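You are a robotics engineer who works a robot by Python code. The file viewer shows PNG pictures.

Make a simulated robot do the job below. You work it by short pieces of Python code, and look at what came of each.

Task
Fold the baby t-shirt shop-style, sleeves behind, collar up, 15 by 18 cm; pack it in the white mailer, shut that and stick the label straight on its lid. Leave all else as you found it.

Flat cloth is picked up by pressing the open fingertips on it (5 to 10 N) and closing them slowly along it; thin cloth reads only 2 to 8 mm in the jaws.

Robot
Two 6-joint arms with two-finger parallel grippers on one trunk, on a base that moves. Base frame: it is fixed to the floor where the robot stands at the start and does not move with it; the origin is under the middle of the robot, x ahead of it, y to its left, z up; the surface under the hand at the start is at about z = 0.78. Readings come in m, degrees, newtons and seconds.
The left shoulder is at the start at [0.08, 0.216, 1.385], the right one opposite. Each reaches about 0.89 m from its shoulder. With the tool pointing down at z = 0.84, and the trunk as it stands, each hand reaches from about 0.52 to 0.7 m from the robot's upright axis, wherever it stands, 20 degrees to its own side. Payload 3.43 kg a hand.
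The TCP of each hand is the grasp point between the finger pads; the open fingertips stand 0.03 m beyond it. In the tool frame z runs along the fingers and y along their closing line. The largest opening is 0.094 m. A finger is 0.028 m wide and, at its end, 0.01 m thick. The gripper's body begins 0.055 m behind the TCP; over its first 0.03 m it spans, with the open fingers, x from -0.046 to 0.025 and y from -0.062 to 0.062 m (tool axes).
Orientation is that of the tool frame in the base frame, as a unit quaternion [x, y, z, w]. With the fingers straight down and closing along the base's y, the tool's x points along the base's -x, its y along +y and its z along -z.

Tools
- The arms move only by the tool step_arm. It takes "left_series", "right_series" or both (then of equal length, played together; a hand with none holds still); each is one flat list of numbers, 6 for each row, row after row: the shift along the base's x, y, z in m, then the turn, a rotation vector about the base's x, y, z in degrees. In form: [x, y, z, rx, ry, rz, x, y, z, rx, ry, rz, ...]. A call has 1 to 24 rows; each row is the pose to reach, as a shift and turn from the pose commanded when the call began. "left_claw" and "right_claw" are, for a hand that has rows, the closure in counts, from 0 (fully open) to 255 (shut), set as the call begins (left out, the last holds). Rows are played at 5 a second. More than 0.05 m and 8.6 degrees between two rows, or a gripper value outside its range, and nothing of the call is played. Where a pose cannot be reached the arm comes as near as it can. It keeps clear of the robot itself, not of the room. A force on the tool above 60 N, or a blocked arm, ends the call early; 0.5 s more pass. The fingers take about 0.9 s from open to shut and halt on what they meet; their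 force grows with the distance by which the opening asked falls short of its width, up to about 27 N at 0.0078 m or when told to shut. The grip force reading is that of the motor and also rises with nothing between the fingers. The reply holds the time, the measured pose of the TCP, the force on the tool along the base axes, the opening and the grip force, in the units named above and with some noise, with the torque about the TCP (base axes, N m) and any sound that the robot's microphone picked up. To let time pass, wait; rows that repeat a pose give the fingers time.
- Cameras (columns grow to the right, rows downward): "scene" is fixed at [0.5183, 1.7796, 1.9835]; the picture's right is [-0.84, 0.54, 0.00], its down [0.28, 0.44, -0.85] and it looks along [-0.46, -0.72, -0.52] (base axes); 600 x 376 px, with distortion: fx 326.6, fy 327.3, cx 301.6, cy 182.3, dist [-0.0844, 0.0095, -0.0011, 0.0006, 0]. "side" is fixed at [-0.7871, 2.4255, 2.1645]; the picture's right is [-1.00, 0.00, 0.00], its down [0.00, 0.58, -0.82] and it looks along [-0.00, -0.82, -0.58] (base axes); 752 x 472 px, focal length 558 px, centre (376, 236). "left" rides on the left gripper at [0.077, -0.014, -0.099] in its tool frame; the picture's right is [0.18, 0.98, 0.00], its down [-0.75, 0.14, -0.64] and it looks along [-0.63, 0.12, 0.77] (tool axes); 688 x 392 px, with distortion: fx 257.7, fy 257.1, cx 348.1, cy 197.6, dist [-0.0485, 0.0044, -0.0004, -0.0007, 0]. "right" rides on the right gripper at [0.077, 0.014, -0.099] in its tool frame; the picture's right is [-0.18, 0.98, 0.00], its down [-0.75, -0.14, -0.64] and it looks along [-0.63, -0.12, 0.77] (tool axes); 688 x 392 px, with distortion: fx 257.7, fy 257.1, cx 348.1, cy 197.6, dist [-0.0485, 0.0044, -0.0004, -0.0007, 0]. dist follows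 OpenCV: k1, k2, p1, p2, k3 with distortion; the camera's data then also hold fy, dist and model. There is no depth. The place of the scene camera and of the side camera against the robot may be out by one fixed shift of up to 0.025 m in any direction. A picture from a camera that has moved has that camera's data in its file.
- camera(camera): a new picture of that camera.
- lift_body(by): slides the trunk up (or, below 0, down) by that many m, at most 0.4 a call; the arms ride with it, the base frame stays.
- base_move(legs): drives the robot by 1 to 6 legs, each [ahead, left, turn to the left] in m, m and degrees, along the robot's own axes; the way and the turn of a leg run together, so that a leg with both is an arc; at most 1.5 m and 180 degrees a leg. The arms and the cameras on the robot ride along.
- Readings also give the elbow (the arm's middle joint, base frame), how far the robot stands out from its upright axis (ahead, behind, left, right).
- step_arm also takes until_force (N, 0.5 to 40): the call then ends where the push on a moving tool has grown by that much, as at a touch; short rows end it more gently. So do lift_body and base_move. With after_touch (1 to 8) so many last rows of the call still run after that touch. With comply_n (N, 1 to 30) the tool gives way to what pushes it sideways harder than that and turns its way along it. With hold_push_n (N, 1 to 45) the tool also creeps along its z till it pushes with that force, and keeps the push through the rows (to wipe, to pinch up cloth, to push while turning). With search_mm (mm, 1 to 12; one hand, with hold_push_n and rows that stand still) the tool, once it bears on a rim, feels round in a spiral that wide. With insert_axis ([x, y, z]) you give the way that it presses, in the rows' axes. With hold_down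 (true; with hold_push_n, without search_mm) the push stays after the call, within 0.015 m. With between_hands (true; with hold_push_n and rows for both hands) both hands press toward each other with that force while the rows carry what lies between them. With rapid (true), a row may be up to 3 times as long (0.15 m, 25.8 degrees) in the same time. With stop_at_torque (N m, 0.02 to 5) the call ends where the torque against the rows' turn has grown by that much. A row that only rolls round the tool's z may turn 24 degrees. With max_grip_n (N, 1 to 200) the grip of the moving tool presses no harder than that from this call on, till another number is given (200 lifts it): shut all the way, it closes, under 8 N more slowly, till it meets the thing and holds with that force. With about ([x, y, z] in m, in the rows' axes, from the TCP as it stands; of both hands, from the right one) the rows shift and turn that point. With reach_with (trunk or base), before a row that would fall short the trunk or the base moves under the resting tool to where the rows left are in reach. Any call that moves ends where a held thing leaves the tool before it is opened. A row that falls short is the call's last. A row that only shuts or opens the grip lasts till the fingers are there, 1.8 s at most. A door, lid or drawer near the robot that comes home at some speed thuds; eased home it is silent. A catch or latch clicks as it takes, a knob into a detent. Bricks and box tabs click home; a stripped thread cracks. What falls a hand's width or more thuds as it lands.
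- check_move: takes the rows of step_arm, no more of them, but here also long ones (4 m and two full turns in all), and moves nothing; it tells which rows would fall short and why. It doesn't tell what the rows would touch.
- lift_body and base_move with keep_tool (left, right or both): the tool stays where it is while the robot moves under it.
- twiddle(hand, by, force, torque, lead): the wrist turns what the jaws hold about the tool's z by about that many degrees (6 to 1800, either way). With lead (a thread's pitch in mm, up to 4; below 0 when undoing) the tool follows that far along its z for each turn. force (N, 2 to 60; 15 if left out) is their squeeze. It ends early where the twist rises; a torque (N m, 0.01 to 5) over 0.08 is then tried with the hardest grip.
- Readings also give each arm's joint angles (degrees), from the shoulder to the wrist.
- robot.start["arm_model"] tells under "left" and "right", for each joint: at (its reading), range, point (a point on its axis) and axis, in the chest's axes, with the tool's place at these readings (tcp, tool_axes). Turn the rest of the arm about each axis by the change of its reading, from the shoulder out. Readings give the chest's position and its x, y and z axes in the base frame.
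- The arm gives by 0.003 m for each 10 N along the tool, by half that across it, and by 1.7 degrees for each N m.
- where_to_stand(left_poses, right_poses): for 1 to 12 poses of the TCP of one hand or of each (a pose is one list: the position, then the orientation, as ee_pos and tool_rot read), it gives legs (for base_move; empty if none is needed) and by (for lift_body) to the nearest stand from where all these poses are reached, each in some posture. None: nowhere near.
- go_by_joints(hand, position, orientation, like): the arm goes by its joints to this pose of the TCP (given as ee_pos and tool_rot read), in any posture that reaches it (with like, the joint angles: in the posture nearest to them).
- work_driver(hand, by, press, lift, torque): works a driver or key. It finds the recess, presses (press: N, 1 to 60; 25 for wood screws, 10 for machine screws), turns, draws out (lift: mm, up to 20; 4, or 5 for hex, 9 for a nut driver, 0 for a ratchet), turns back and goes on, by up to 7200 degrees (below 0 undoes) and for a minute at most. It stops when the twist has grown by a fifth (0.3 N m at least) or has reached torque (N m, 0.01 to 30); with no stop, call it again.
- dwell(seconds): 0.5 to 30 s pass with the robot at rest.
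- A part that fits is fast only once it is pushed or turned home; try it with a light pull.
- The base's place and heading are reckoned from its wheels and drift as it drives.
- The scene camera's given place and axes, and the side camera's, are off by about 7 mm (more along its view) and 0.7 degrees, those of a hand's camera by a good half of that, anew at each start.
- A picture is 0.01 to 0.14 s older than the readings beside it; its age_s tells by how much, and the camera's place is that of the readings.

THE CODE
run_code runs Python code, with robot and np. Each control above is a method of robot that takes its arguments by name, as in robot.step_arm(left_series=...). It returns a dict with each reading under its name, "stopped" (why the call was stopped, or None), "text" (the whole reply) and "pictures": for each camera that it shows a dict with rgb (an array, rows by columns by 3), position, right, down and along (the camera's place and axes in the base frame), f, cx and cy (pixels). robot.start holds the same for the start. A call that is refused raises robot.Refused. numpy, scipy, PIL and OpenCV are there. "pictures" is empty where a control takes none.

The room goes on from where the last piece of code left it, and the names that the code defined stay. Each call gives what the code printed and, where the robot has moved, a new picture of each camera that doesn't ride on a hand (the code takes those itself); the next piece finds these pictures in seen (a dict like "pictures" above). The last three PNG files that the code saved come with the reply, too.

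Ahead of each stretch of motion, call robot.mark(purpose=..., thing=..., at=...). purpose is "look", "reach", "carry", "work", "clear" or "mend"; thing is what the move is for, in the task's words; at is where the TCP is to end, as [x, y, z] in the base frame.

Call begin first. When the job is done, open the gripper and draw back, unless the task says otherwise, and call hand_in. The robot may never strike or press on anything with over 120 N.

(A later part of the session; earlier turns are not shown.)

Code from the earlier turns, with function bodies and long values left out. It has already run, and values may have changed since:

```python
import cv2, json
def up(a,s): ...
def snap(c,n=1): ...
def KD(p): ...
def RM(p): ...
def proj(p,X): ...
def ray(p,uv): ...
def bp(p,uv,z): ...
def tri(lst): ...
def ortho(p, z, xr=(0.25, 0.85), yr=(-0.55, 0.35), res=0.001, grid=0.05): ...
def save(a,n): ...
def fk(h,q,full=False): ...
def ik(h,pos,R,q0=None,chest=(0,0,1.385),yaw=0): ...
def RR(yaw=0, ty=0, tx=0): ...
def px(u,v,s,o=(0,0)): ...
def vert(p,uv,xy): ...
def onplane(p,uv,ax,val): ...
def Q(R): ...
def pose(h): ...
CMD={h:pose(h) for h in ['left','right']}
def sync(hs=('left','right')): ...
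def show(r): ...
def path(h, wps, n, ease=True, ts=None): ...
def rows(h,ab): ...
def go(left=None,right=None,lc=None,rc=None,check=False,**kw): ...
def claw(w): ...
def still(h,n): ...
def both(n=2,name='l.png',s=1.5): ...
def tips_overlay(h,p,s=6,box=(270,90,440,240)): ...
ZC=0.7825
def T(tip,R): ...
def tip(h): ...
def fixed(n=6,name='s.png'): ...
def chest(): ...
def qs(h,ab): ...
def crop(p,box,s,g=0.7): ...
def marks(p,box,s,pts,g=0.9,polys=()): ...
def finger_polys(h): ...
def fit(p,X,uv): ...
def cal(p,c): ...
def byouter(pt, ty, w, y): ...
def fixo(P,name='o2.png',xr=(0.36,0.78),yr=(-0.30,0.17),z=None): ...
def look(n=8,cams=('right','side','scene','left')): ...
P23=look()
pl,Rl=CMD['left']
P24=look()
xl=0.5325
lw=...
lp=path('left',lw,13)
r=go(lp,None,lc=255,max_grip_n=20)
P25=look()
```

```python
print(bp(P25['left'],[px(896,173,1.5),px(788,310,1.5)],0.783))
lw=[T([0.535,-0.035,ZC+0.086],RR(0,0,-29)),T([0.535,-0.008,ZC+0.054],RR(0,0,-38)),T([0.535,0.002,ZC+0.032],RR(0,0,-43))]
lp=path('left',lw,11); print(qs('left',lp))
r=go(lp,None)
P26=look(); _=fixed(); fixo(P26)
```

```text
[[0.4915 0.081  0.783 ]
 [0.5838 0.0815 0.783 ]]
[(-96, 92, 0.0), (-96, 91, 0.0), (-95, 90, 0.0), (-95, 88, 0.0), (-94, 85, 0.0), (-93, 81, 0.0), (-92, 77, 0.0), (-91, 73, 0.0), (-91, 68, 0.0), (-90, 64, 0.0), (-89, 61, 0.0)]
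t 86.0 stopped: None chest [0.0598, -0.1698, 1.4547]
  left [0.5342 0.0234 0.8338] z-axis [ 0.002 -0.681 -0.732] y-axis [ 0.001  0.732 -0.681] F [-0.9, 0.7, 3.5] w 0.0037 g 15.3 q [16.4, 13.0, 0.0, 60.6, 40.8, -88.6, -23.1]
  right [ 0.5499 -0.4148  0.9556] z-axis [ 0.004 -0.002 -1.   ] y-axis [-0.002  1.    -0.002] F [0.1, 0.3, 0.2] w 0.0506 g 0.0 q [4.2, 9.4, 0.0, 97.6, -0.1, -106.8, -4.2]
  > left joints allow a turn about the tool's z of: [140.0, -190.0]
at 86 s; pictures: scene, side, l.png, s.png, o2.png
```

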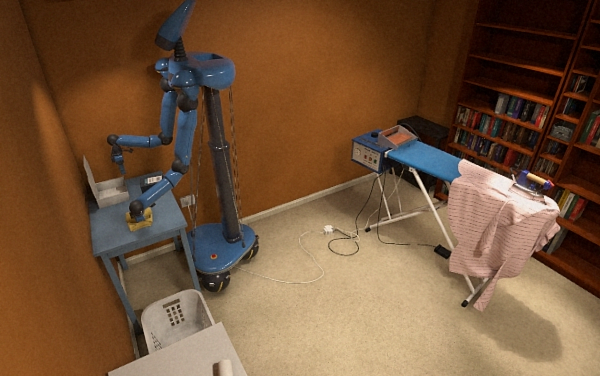

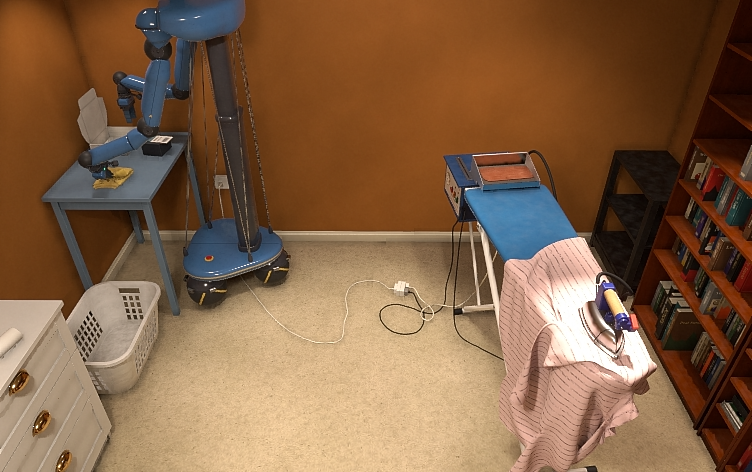

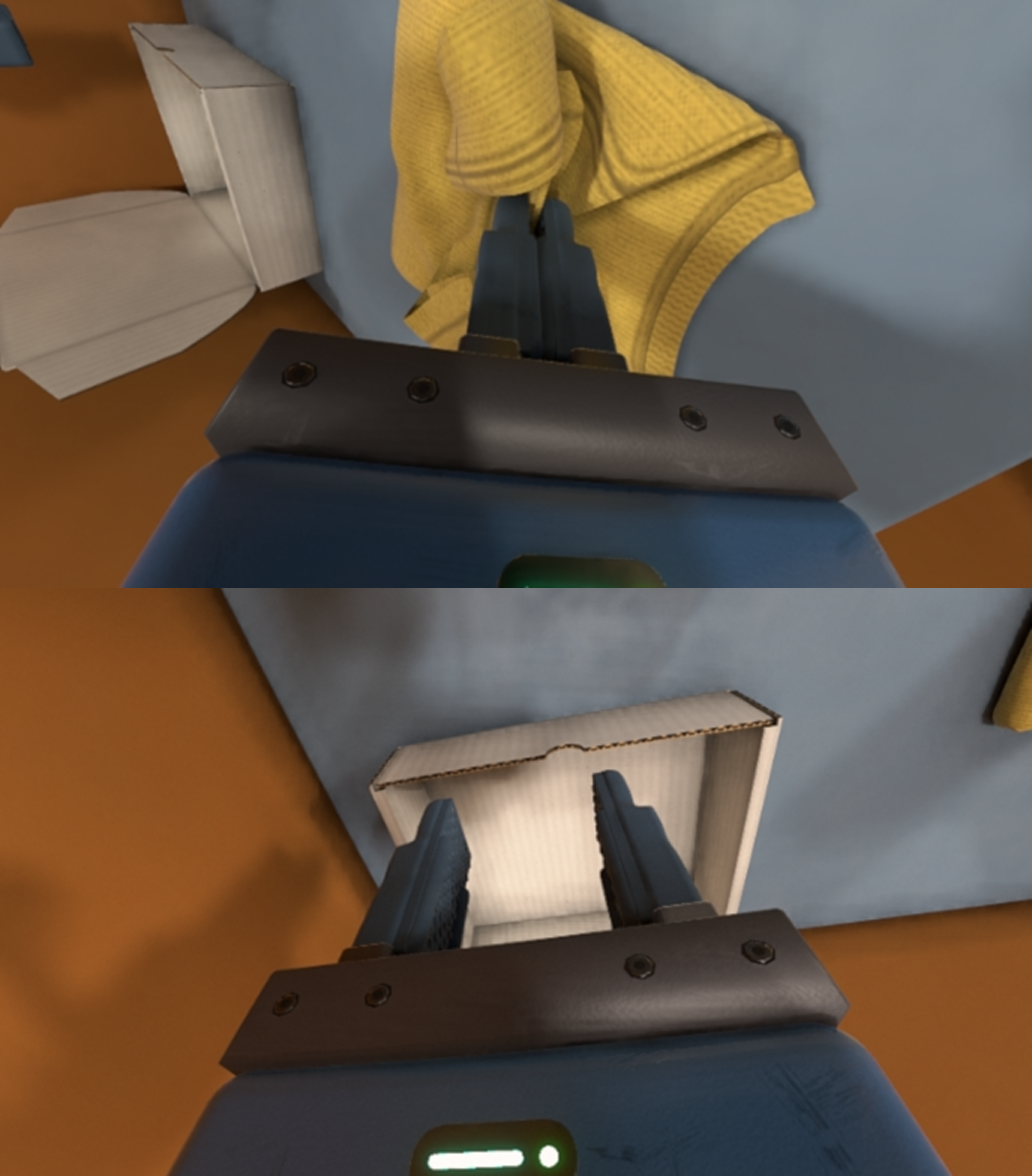

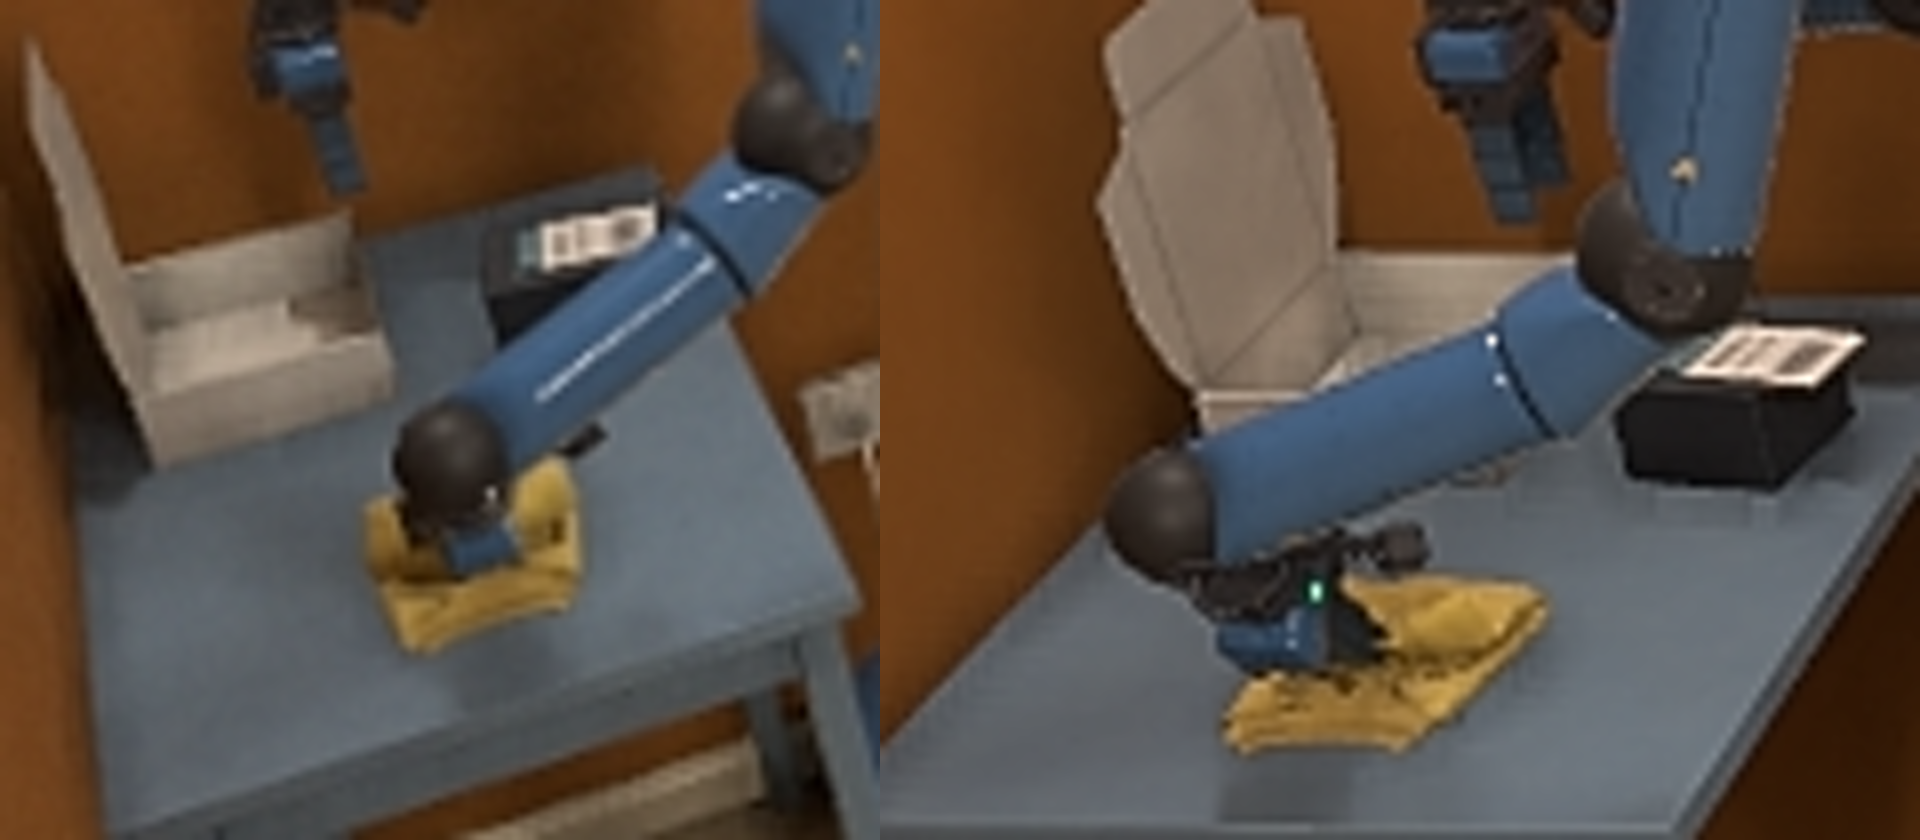

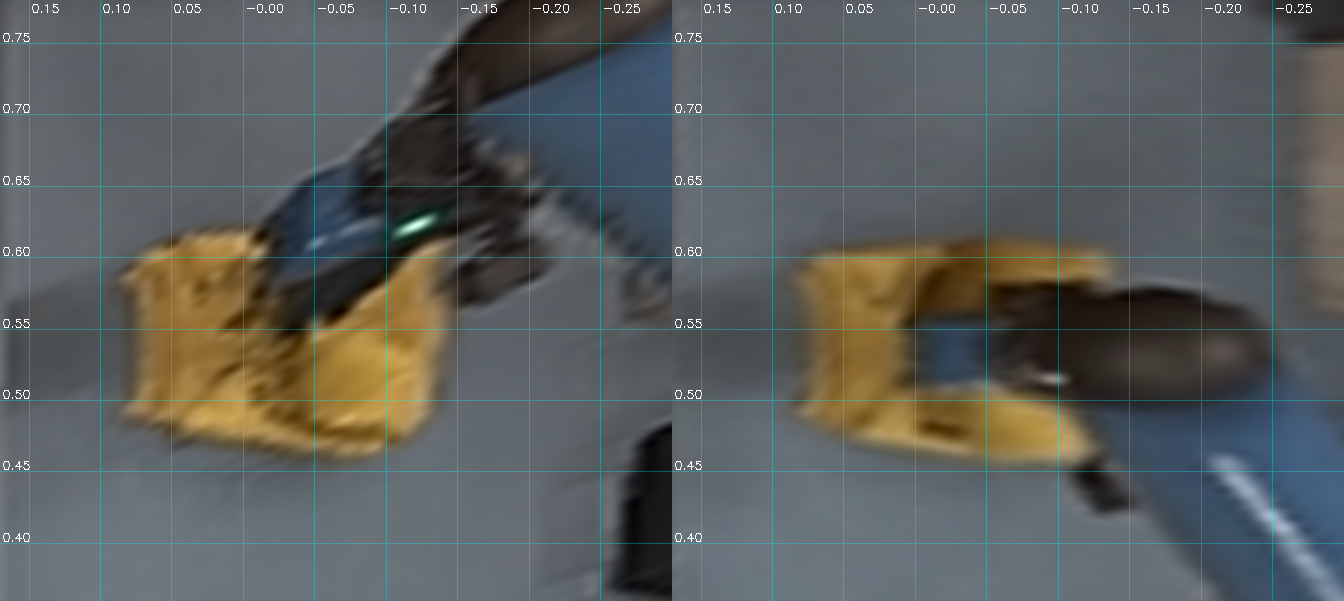

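```python
print(bp(P26['right'],[px(993,715-588,1.5),px(1015,650-588,1.5)],0.790))
robot.mark(purpose='work',thing='brush the hem of the baby t-shirt down',at=[0.535,0.10,0.86])
lw=[T([0.535,0.005,0.8175],RR(0,0,-40)),T([0.535,0.018,0.817],RR(0,0,-27)),T([0.535,0.048,0.812],RR(0,0,-12)),T([0.535,0.080,0.808],RR(0,0,-2)),T([0.535,0.100,0.830],RR(0,0,0))]
lp=path('left',lw,16,ts=[0.19,0.38,0.62,0.84,1],ease=False); print(qs('left',lp))
r=go(lp,None,lc=claw(0.022))
P27=look(); _=fixed(); fixo(P27)
```

```text
[[ 0.5988 -0.092   0.79  ]
 [ 0.557  -0.1002  0.79  ]]
[(-89, 62, 0.0), (-89, 64, 0.0), (-89, 65, 0.0), (-89, 68, 0.0), (-89, 71, 0.0), (-89, 74, 0.0), (-88, 76, 0.0), (-88, 77, 0.0), (-88, 78, 0.0), (-88, 79, 0.0), (-87, 79, 0.0), (-87, 79, 0.0), (-87, 79, 0.0), (-87, 79, 0.0), (-88, 81, 0.0), (-90, 83, 0.0)]
t 89.7 stopped: None chest [0.0594, -0.1699, 1.4547]
  left [0.5337 0.1009 0.8572] z-axis [ 0.  0. -1.] y-axis [-0.004  1.     0.   ] F [0.6, 0.6, 0.1] w 0.0218 g 0.0 q [7.8, 7.0, 0.0, 82.9, 0.0, -90.0, -7.7]
  right [ 0.5497 -0.4149  0.9557] z-axis [ 0.004 -0.002 -1.   ] y-axis [-0.002  1.    -0.002] F [0.0, 0.3, 0.3] w 0.0506 g 0.1 q [4.2, 9.4, 0.0, 97.6, -0.1, -106.8, -4.2]
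  > left joints allow a turn about the tool's z of: [160.0, -180.0]
at 90 s; pictures: scene, side, l.png, s.png, o2.png
```

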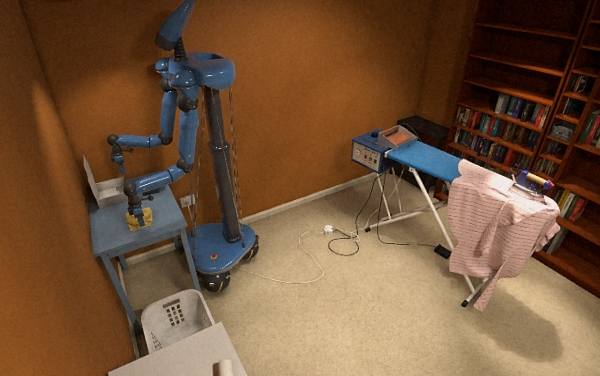

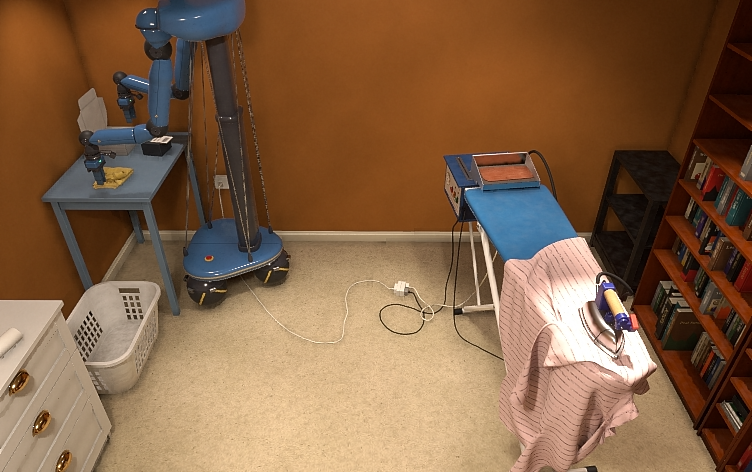

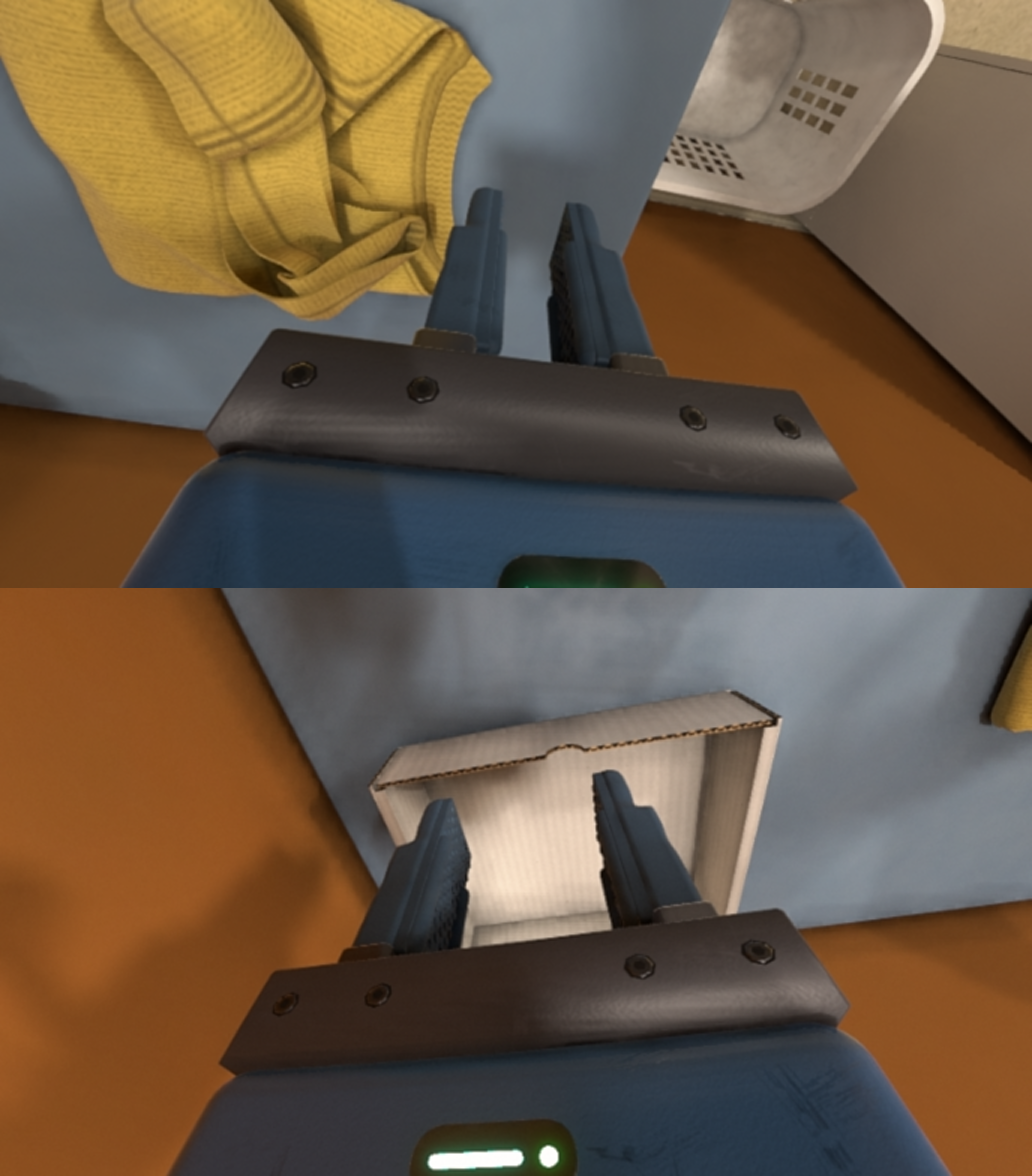

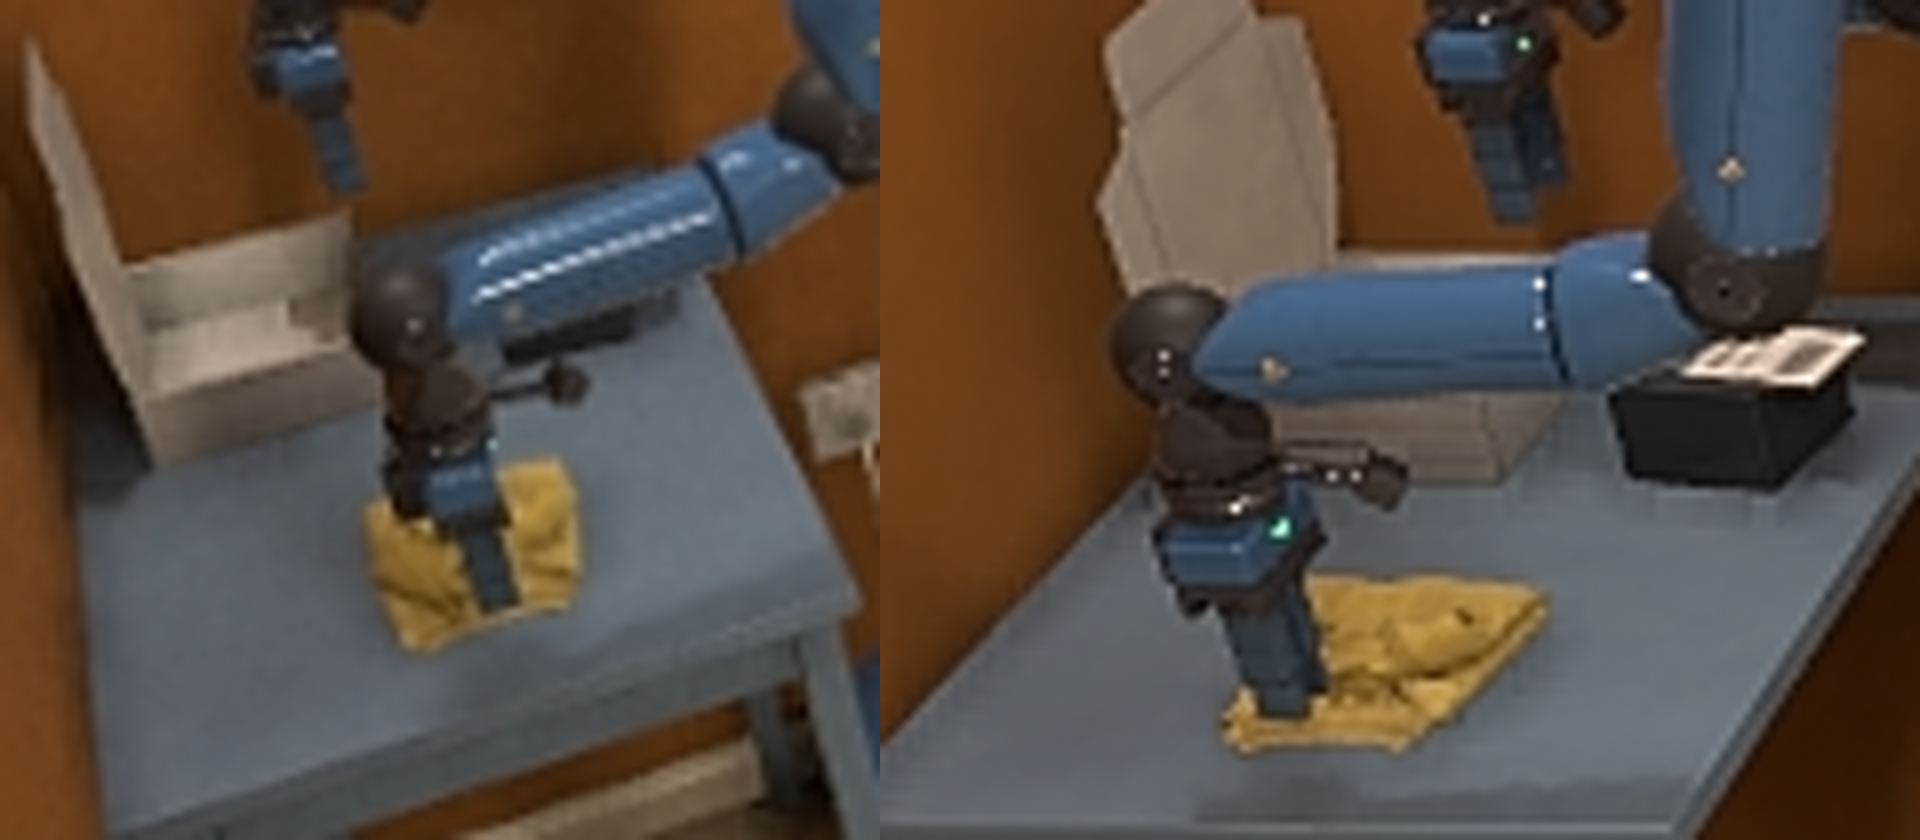

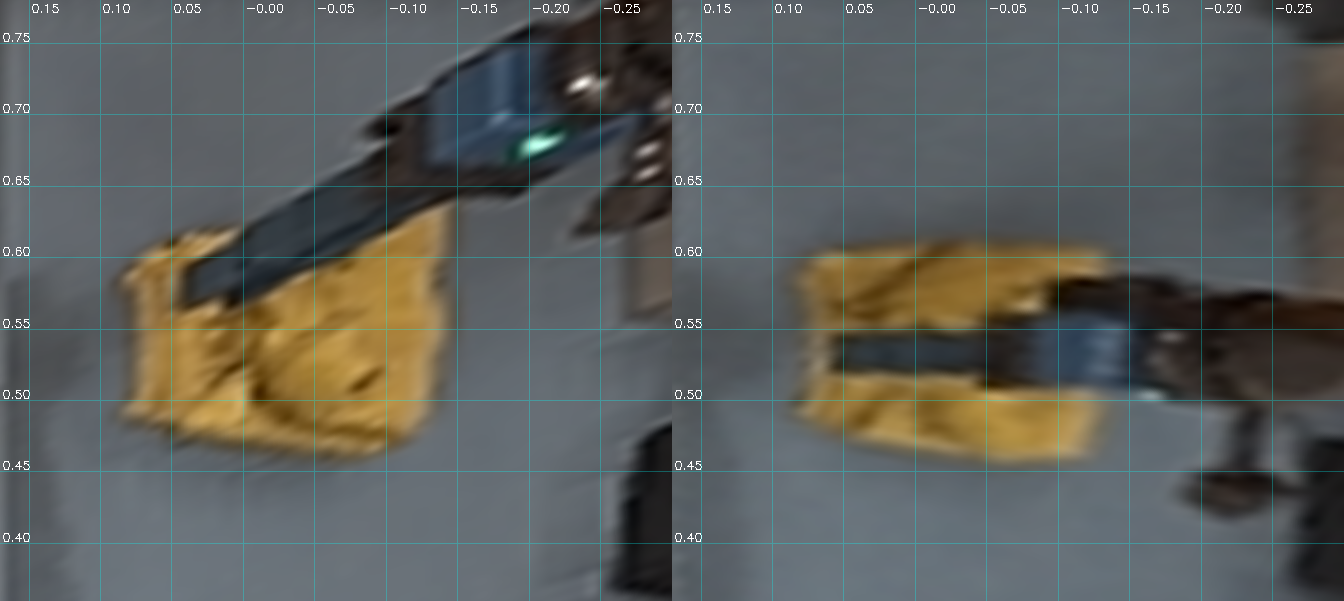

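```python
robot.mark(purpose='mend',thing='turned-back hem of the baby t-shirt',at=[0.505,-0.06,0.85])
lp=path('left',[([0.52,0.06,0.895],RR(0)),([0.505,-0.035,0.905],RR(0,0,8))],8); print(qs('left',lp))
r=go(lp,None,lc=claw(0.06))
P28=look(); _=fixed(); fixo(P28)
save(up(P28['left']['rgb'][0:240,120:560],4),'l.png')
```

```text
[(-92, 86, 0.0), (-95, 90, 0.0), (-97, 93, 0.0), (-98, 95, 0.0), (-99, 96, 0.0), (-100, 96, 0.0), (-101, 96, 0.0), (-101, 95, 0.0)]
t 91.7 stopped: None chest [0.0597, -0.1704, 1.4547]
  left [ 0.5038 -0.0347  0.9019] z-axis [-0.    0.14 -0.99] y-axis [-0.004  0.99   0.14 ] F [0.6, 1.0, -0.1] w 0.0597 g 0.1 q [-16.7, 3.8, 0.0, 94.5, -7.8, -100.5, 15.5]
  right [ 0.5499 -0.4152  0.9555] z-axis [ 0.004 -0.002 -1.   ] y-axis [-0.002  1.    -0.002] F [0.0, 0.3, 0.4] w 0.0506 g 0.0 q [4.2, 9.4, 0.0, 97.6, -0.1, -106.9, -4.2]
  > left joints allow a turn about the tool's z of: [180.0, -150.0]
at 92 s; pictures: scene, side, s.png, o2.png, l.png
```

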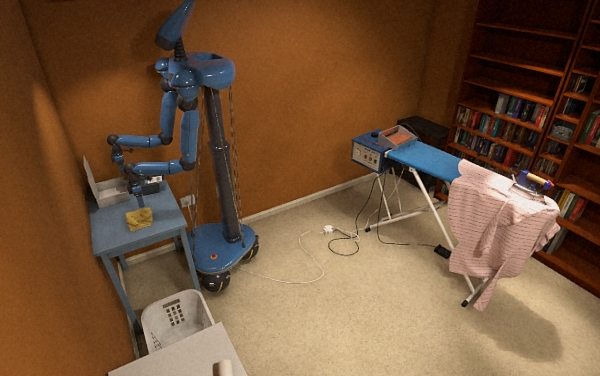

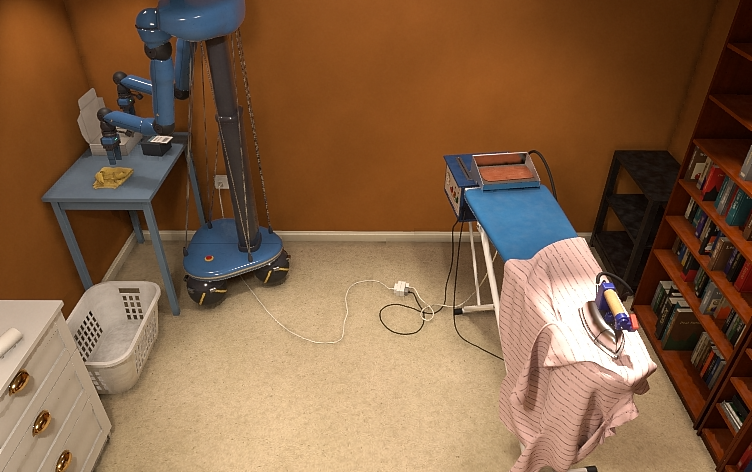

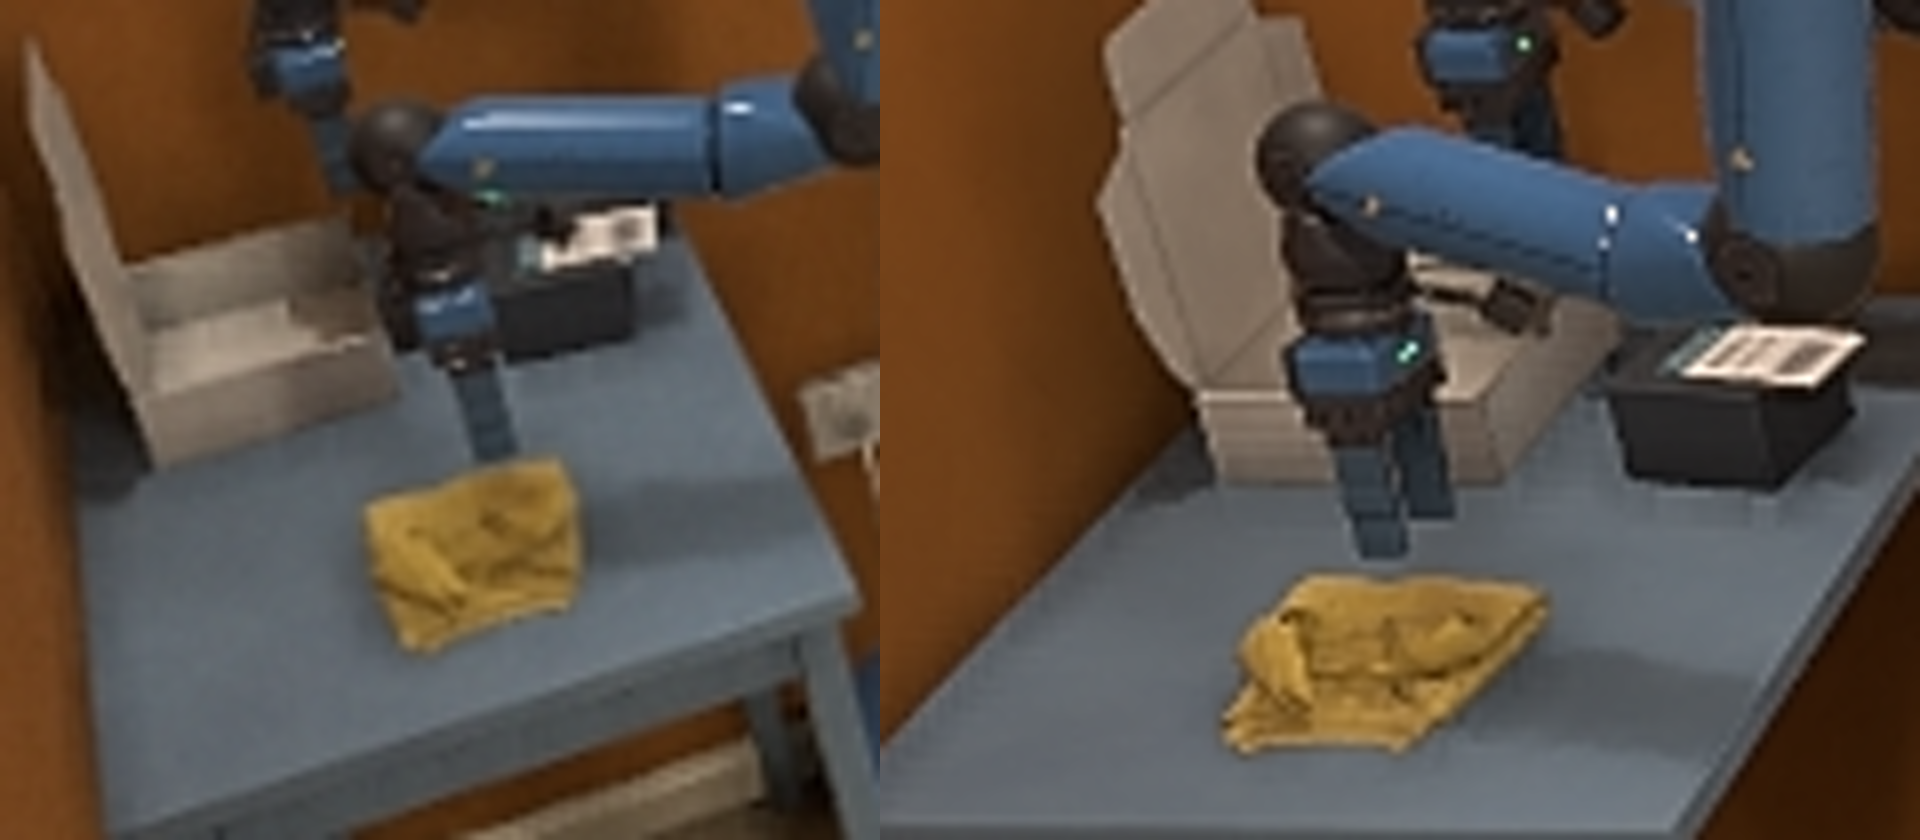

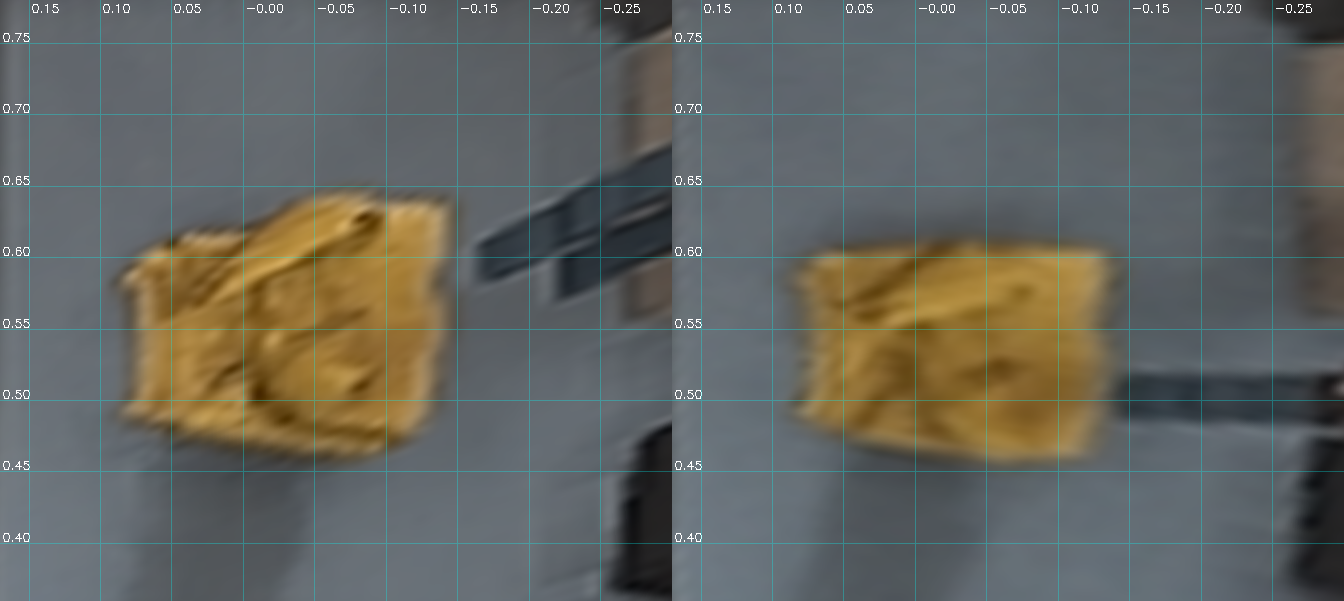

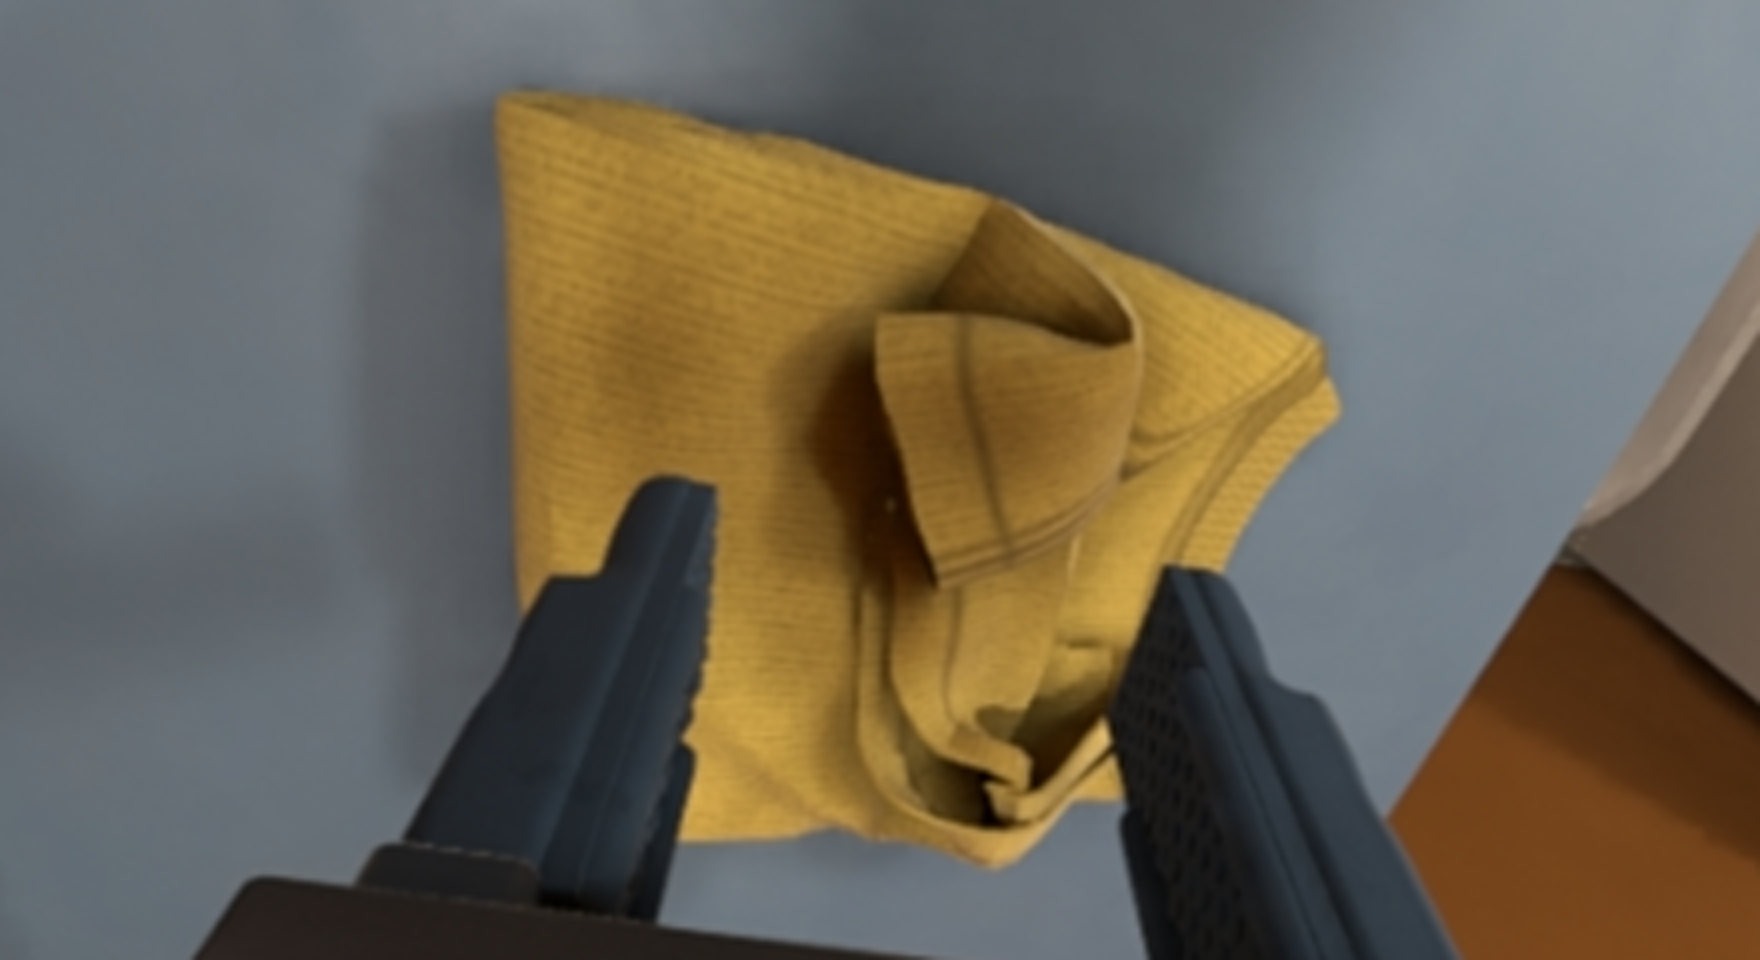

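```python
A=P27['left']; B=P28['left']; oB=(120,0)
for n,a,b in [('near flap inner corner',(212,158),(938,588)),('near flap seam pt',(245,141),(1010,556)),('far corner',(310,318),(1000,866)),('far inner',(277,280),(988,785)),('collar near peak',(493,82),(1342,412)),('base hem front layer',(229,268),(860,745))]:
    print(n,tri([(A,px(*a,1.5)),(B,px(*b,4,oB))]))
for z in (0.80,0.81,0.82,0.83):
    print(z,bp(B,[px(878,318,4,oB),px(895,450,4,oB),px(893,660,4,oB),px(1140,345,4,oB),px(1000,200,4,oB)],z)[:,:2].round(3).tolist())
print('fold',bp(B,[px(498,98,4,oB),px(515,560,4,oB)],0.792))
save(np.hstack([crop(A,(40,0,340,230),3,0.8),crop(B,(290,30,490,230),3,0.8)[:600].repeat(1,0) if False else cv2.resize(crop(B,(290,30,490,230),3,0.8),(690,690))]),'l.png')
```

```text
near flap inner corner (array([ 0.5247, -0.0143,  0.822 ]), [0.0003, 0.0003])
near flap seam pt (array([ 0.5167, -0.0012,  0.8211]), [0.0004, 0.0004])
far corner (array([0.5921, 0.0137, 0.8304]), [0.0001, 0.0001])
far inner (array([0.5684, 0.0047, 0.8316]), [0.0016, 0.0016])
collar near peak (array([0.4907, 0.0809, 0.7821]), [0.0005, 0.0005])
base hem front layer (array([ 0.5722, -0.0222,  0.8198]), [0.0045, 0.0045])
0.8 [[0.482, -0.031], [0.506, -0.023], [0.556, -0.015], [0.479, 0.02], [0.459, -0.013]]
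0.81 [[0.479, -0.033], [0.502, -0.025], [0.55, -0.017], [0.476, 0.016], [0.457, -0.016]]
0.82 [[0.476, -0.034], [0.498, -0.027], [0.543, -0.02], [0.474, 0.012], [0.455, -0.018]]
0.83 [[0.473, -0.036], [0.494, -0.029], [0.537, -0.022], [0.471, 0.008], [0.454, -0.021]]
fold [[ 0.458  -0.098   0.792 ]
 [ 0.5438 -0.099   0.792 ]]
at 92 s; pictures: l.png
```

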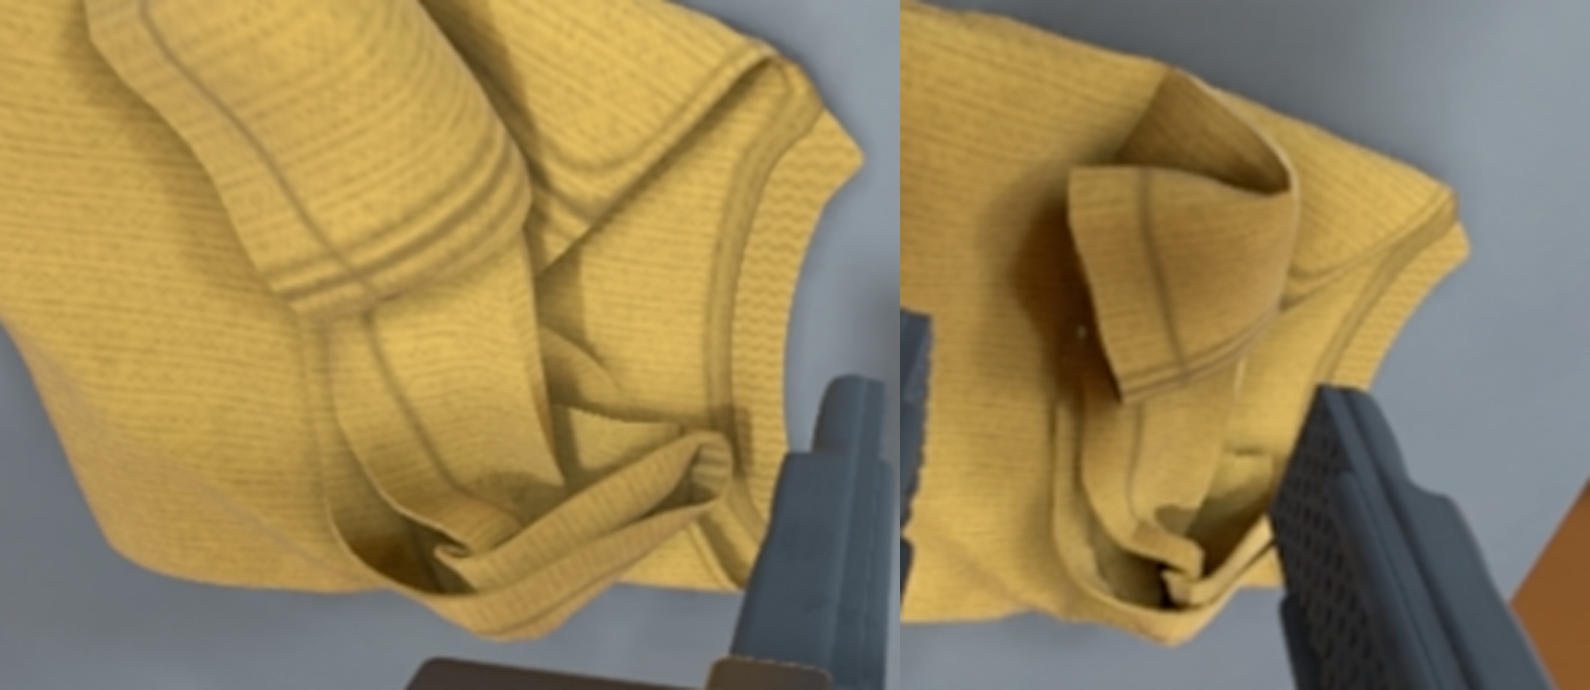

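```python
print(tri([(A,px(90,32,3,(40,0))),(B,px(878,318,4,oB))]), tri([(A,px(205,172,3,(40,0))),(B,px(893,440,4,oB))]))
xg=0.489
lw=[T([xg+0.006,-0.055,0.850],RR(0,0,30)),T([xg,-0.052,0.828],RR(0,0,45)),T([xg,-0.034,0.8195],RR(0,0,45))]
lp=path('left',lw,11); print(qs('left',lp)); go(lp,None,check=True)
r=go(lp,None,lc=claw(0.034))
P29=look(); _=fixed()
save(crop(P29['left'],(230,20,470,240),4,0.7),'l.png')
```

```text
(array([ 0.4803, -0.0346,  0.8209]), [0.0042, 0.0042]) (array([ 0.501 , -0.0274,  0.8166]), [0.0029, 0.0029])
[(-101, 94, 0.0), (-101, 92, 0.0), (-102, 89, 0.0), (-102, 85, 0.0), (-103, 81, 0.0), (-103, 76, 0.0), (-103, 70, 0.0), (-103, 64, 0.0), (-102, 58, 0.0), (-101, 56, 0.0), (-100, 56, 0.0)]
every row is in reach
t 94.3 stopped: None chest [0.0596, -0.1695, 1.4547]
  left [ 0.4883 -0.054   0.8374] z-axis [-0.004  0.709 -0.705] y-axis [-0.     0.705  0.709] F [1.8, 0.4, 0.5] w 0.0338 g 0.1 q [-35.1, 16.4, 0.0, 55.2, -35.8, -99.6, 38.0]
  right [ 0.5497 -0.4146  0.9557] z-axis [ 0.004 -0.002 -1.   ] y-axis [-0.002  1.    -0.002] F [0.1, 0.2, 0.5] w 0.0506 g 0.0 q [4.2, 9.4, 0.0, 97.6, -0.1, -106.8, -4.2]
  > left joints allow a turn about the tool's z of: [210.0, -130.0]
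at 94 s; pictures: scene, side, s.png, l.png
```

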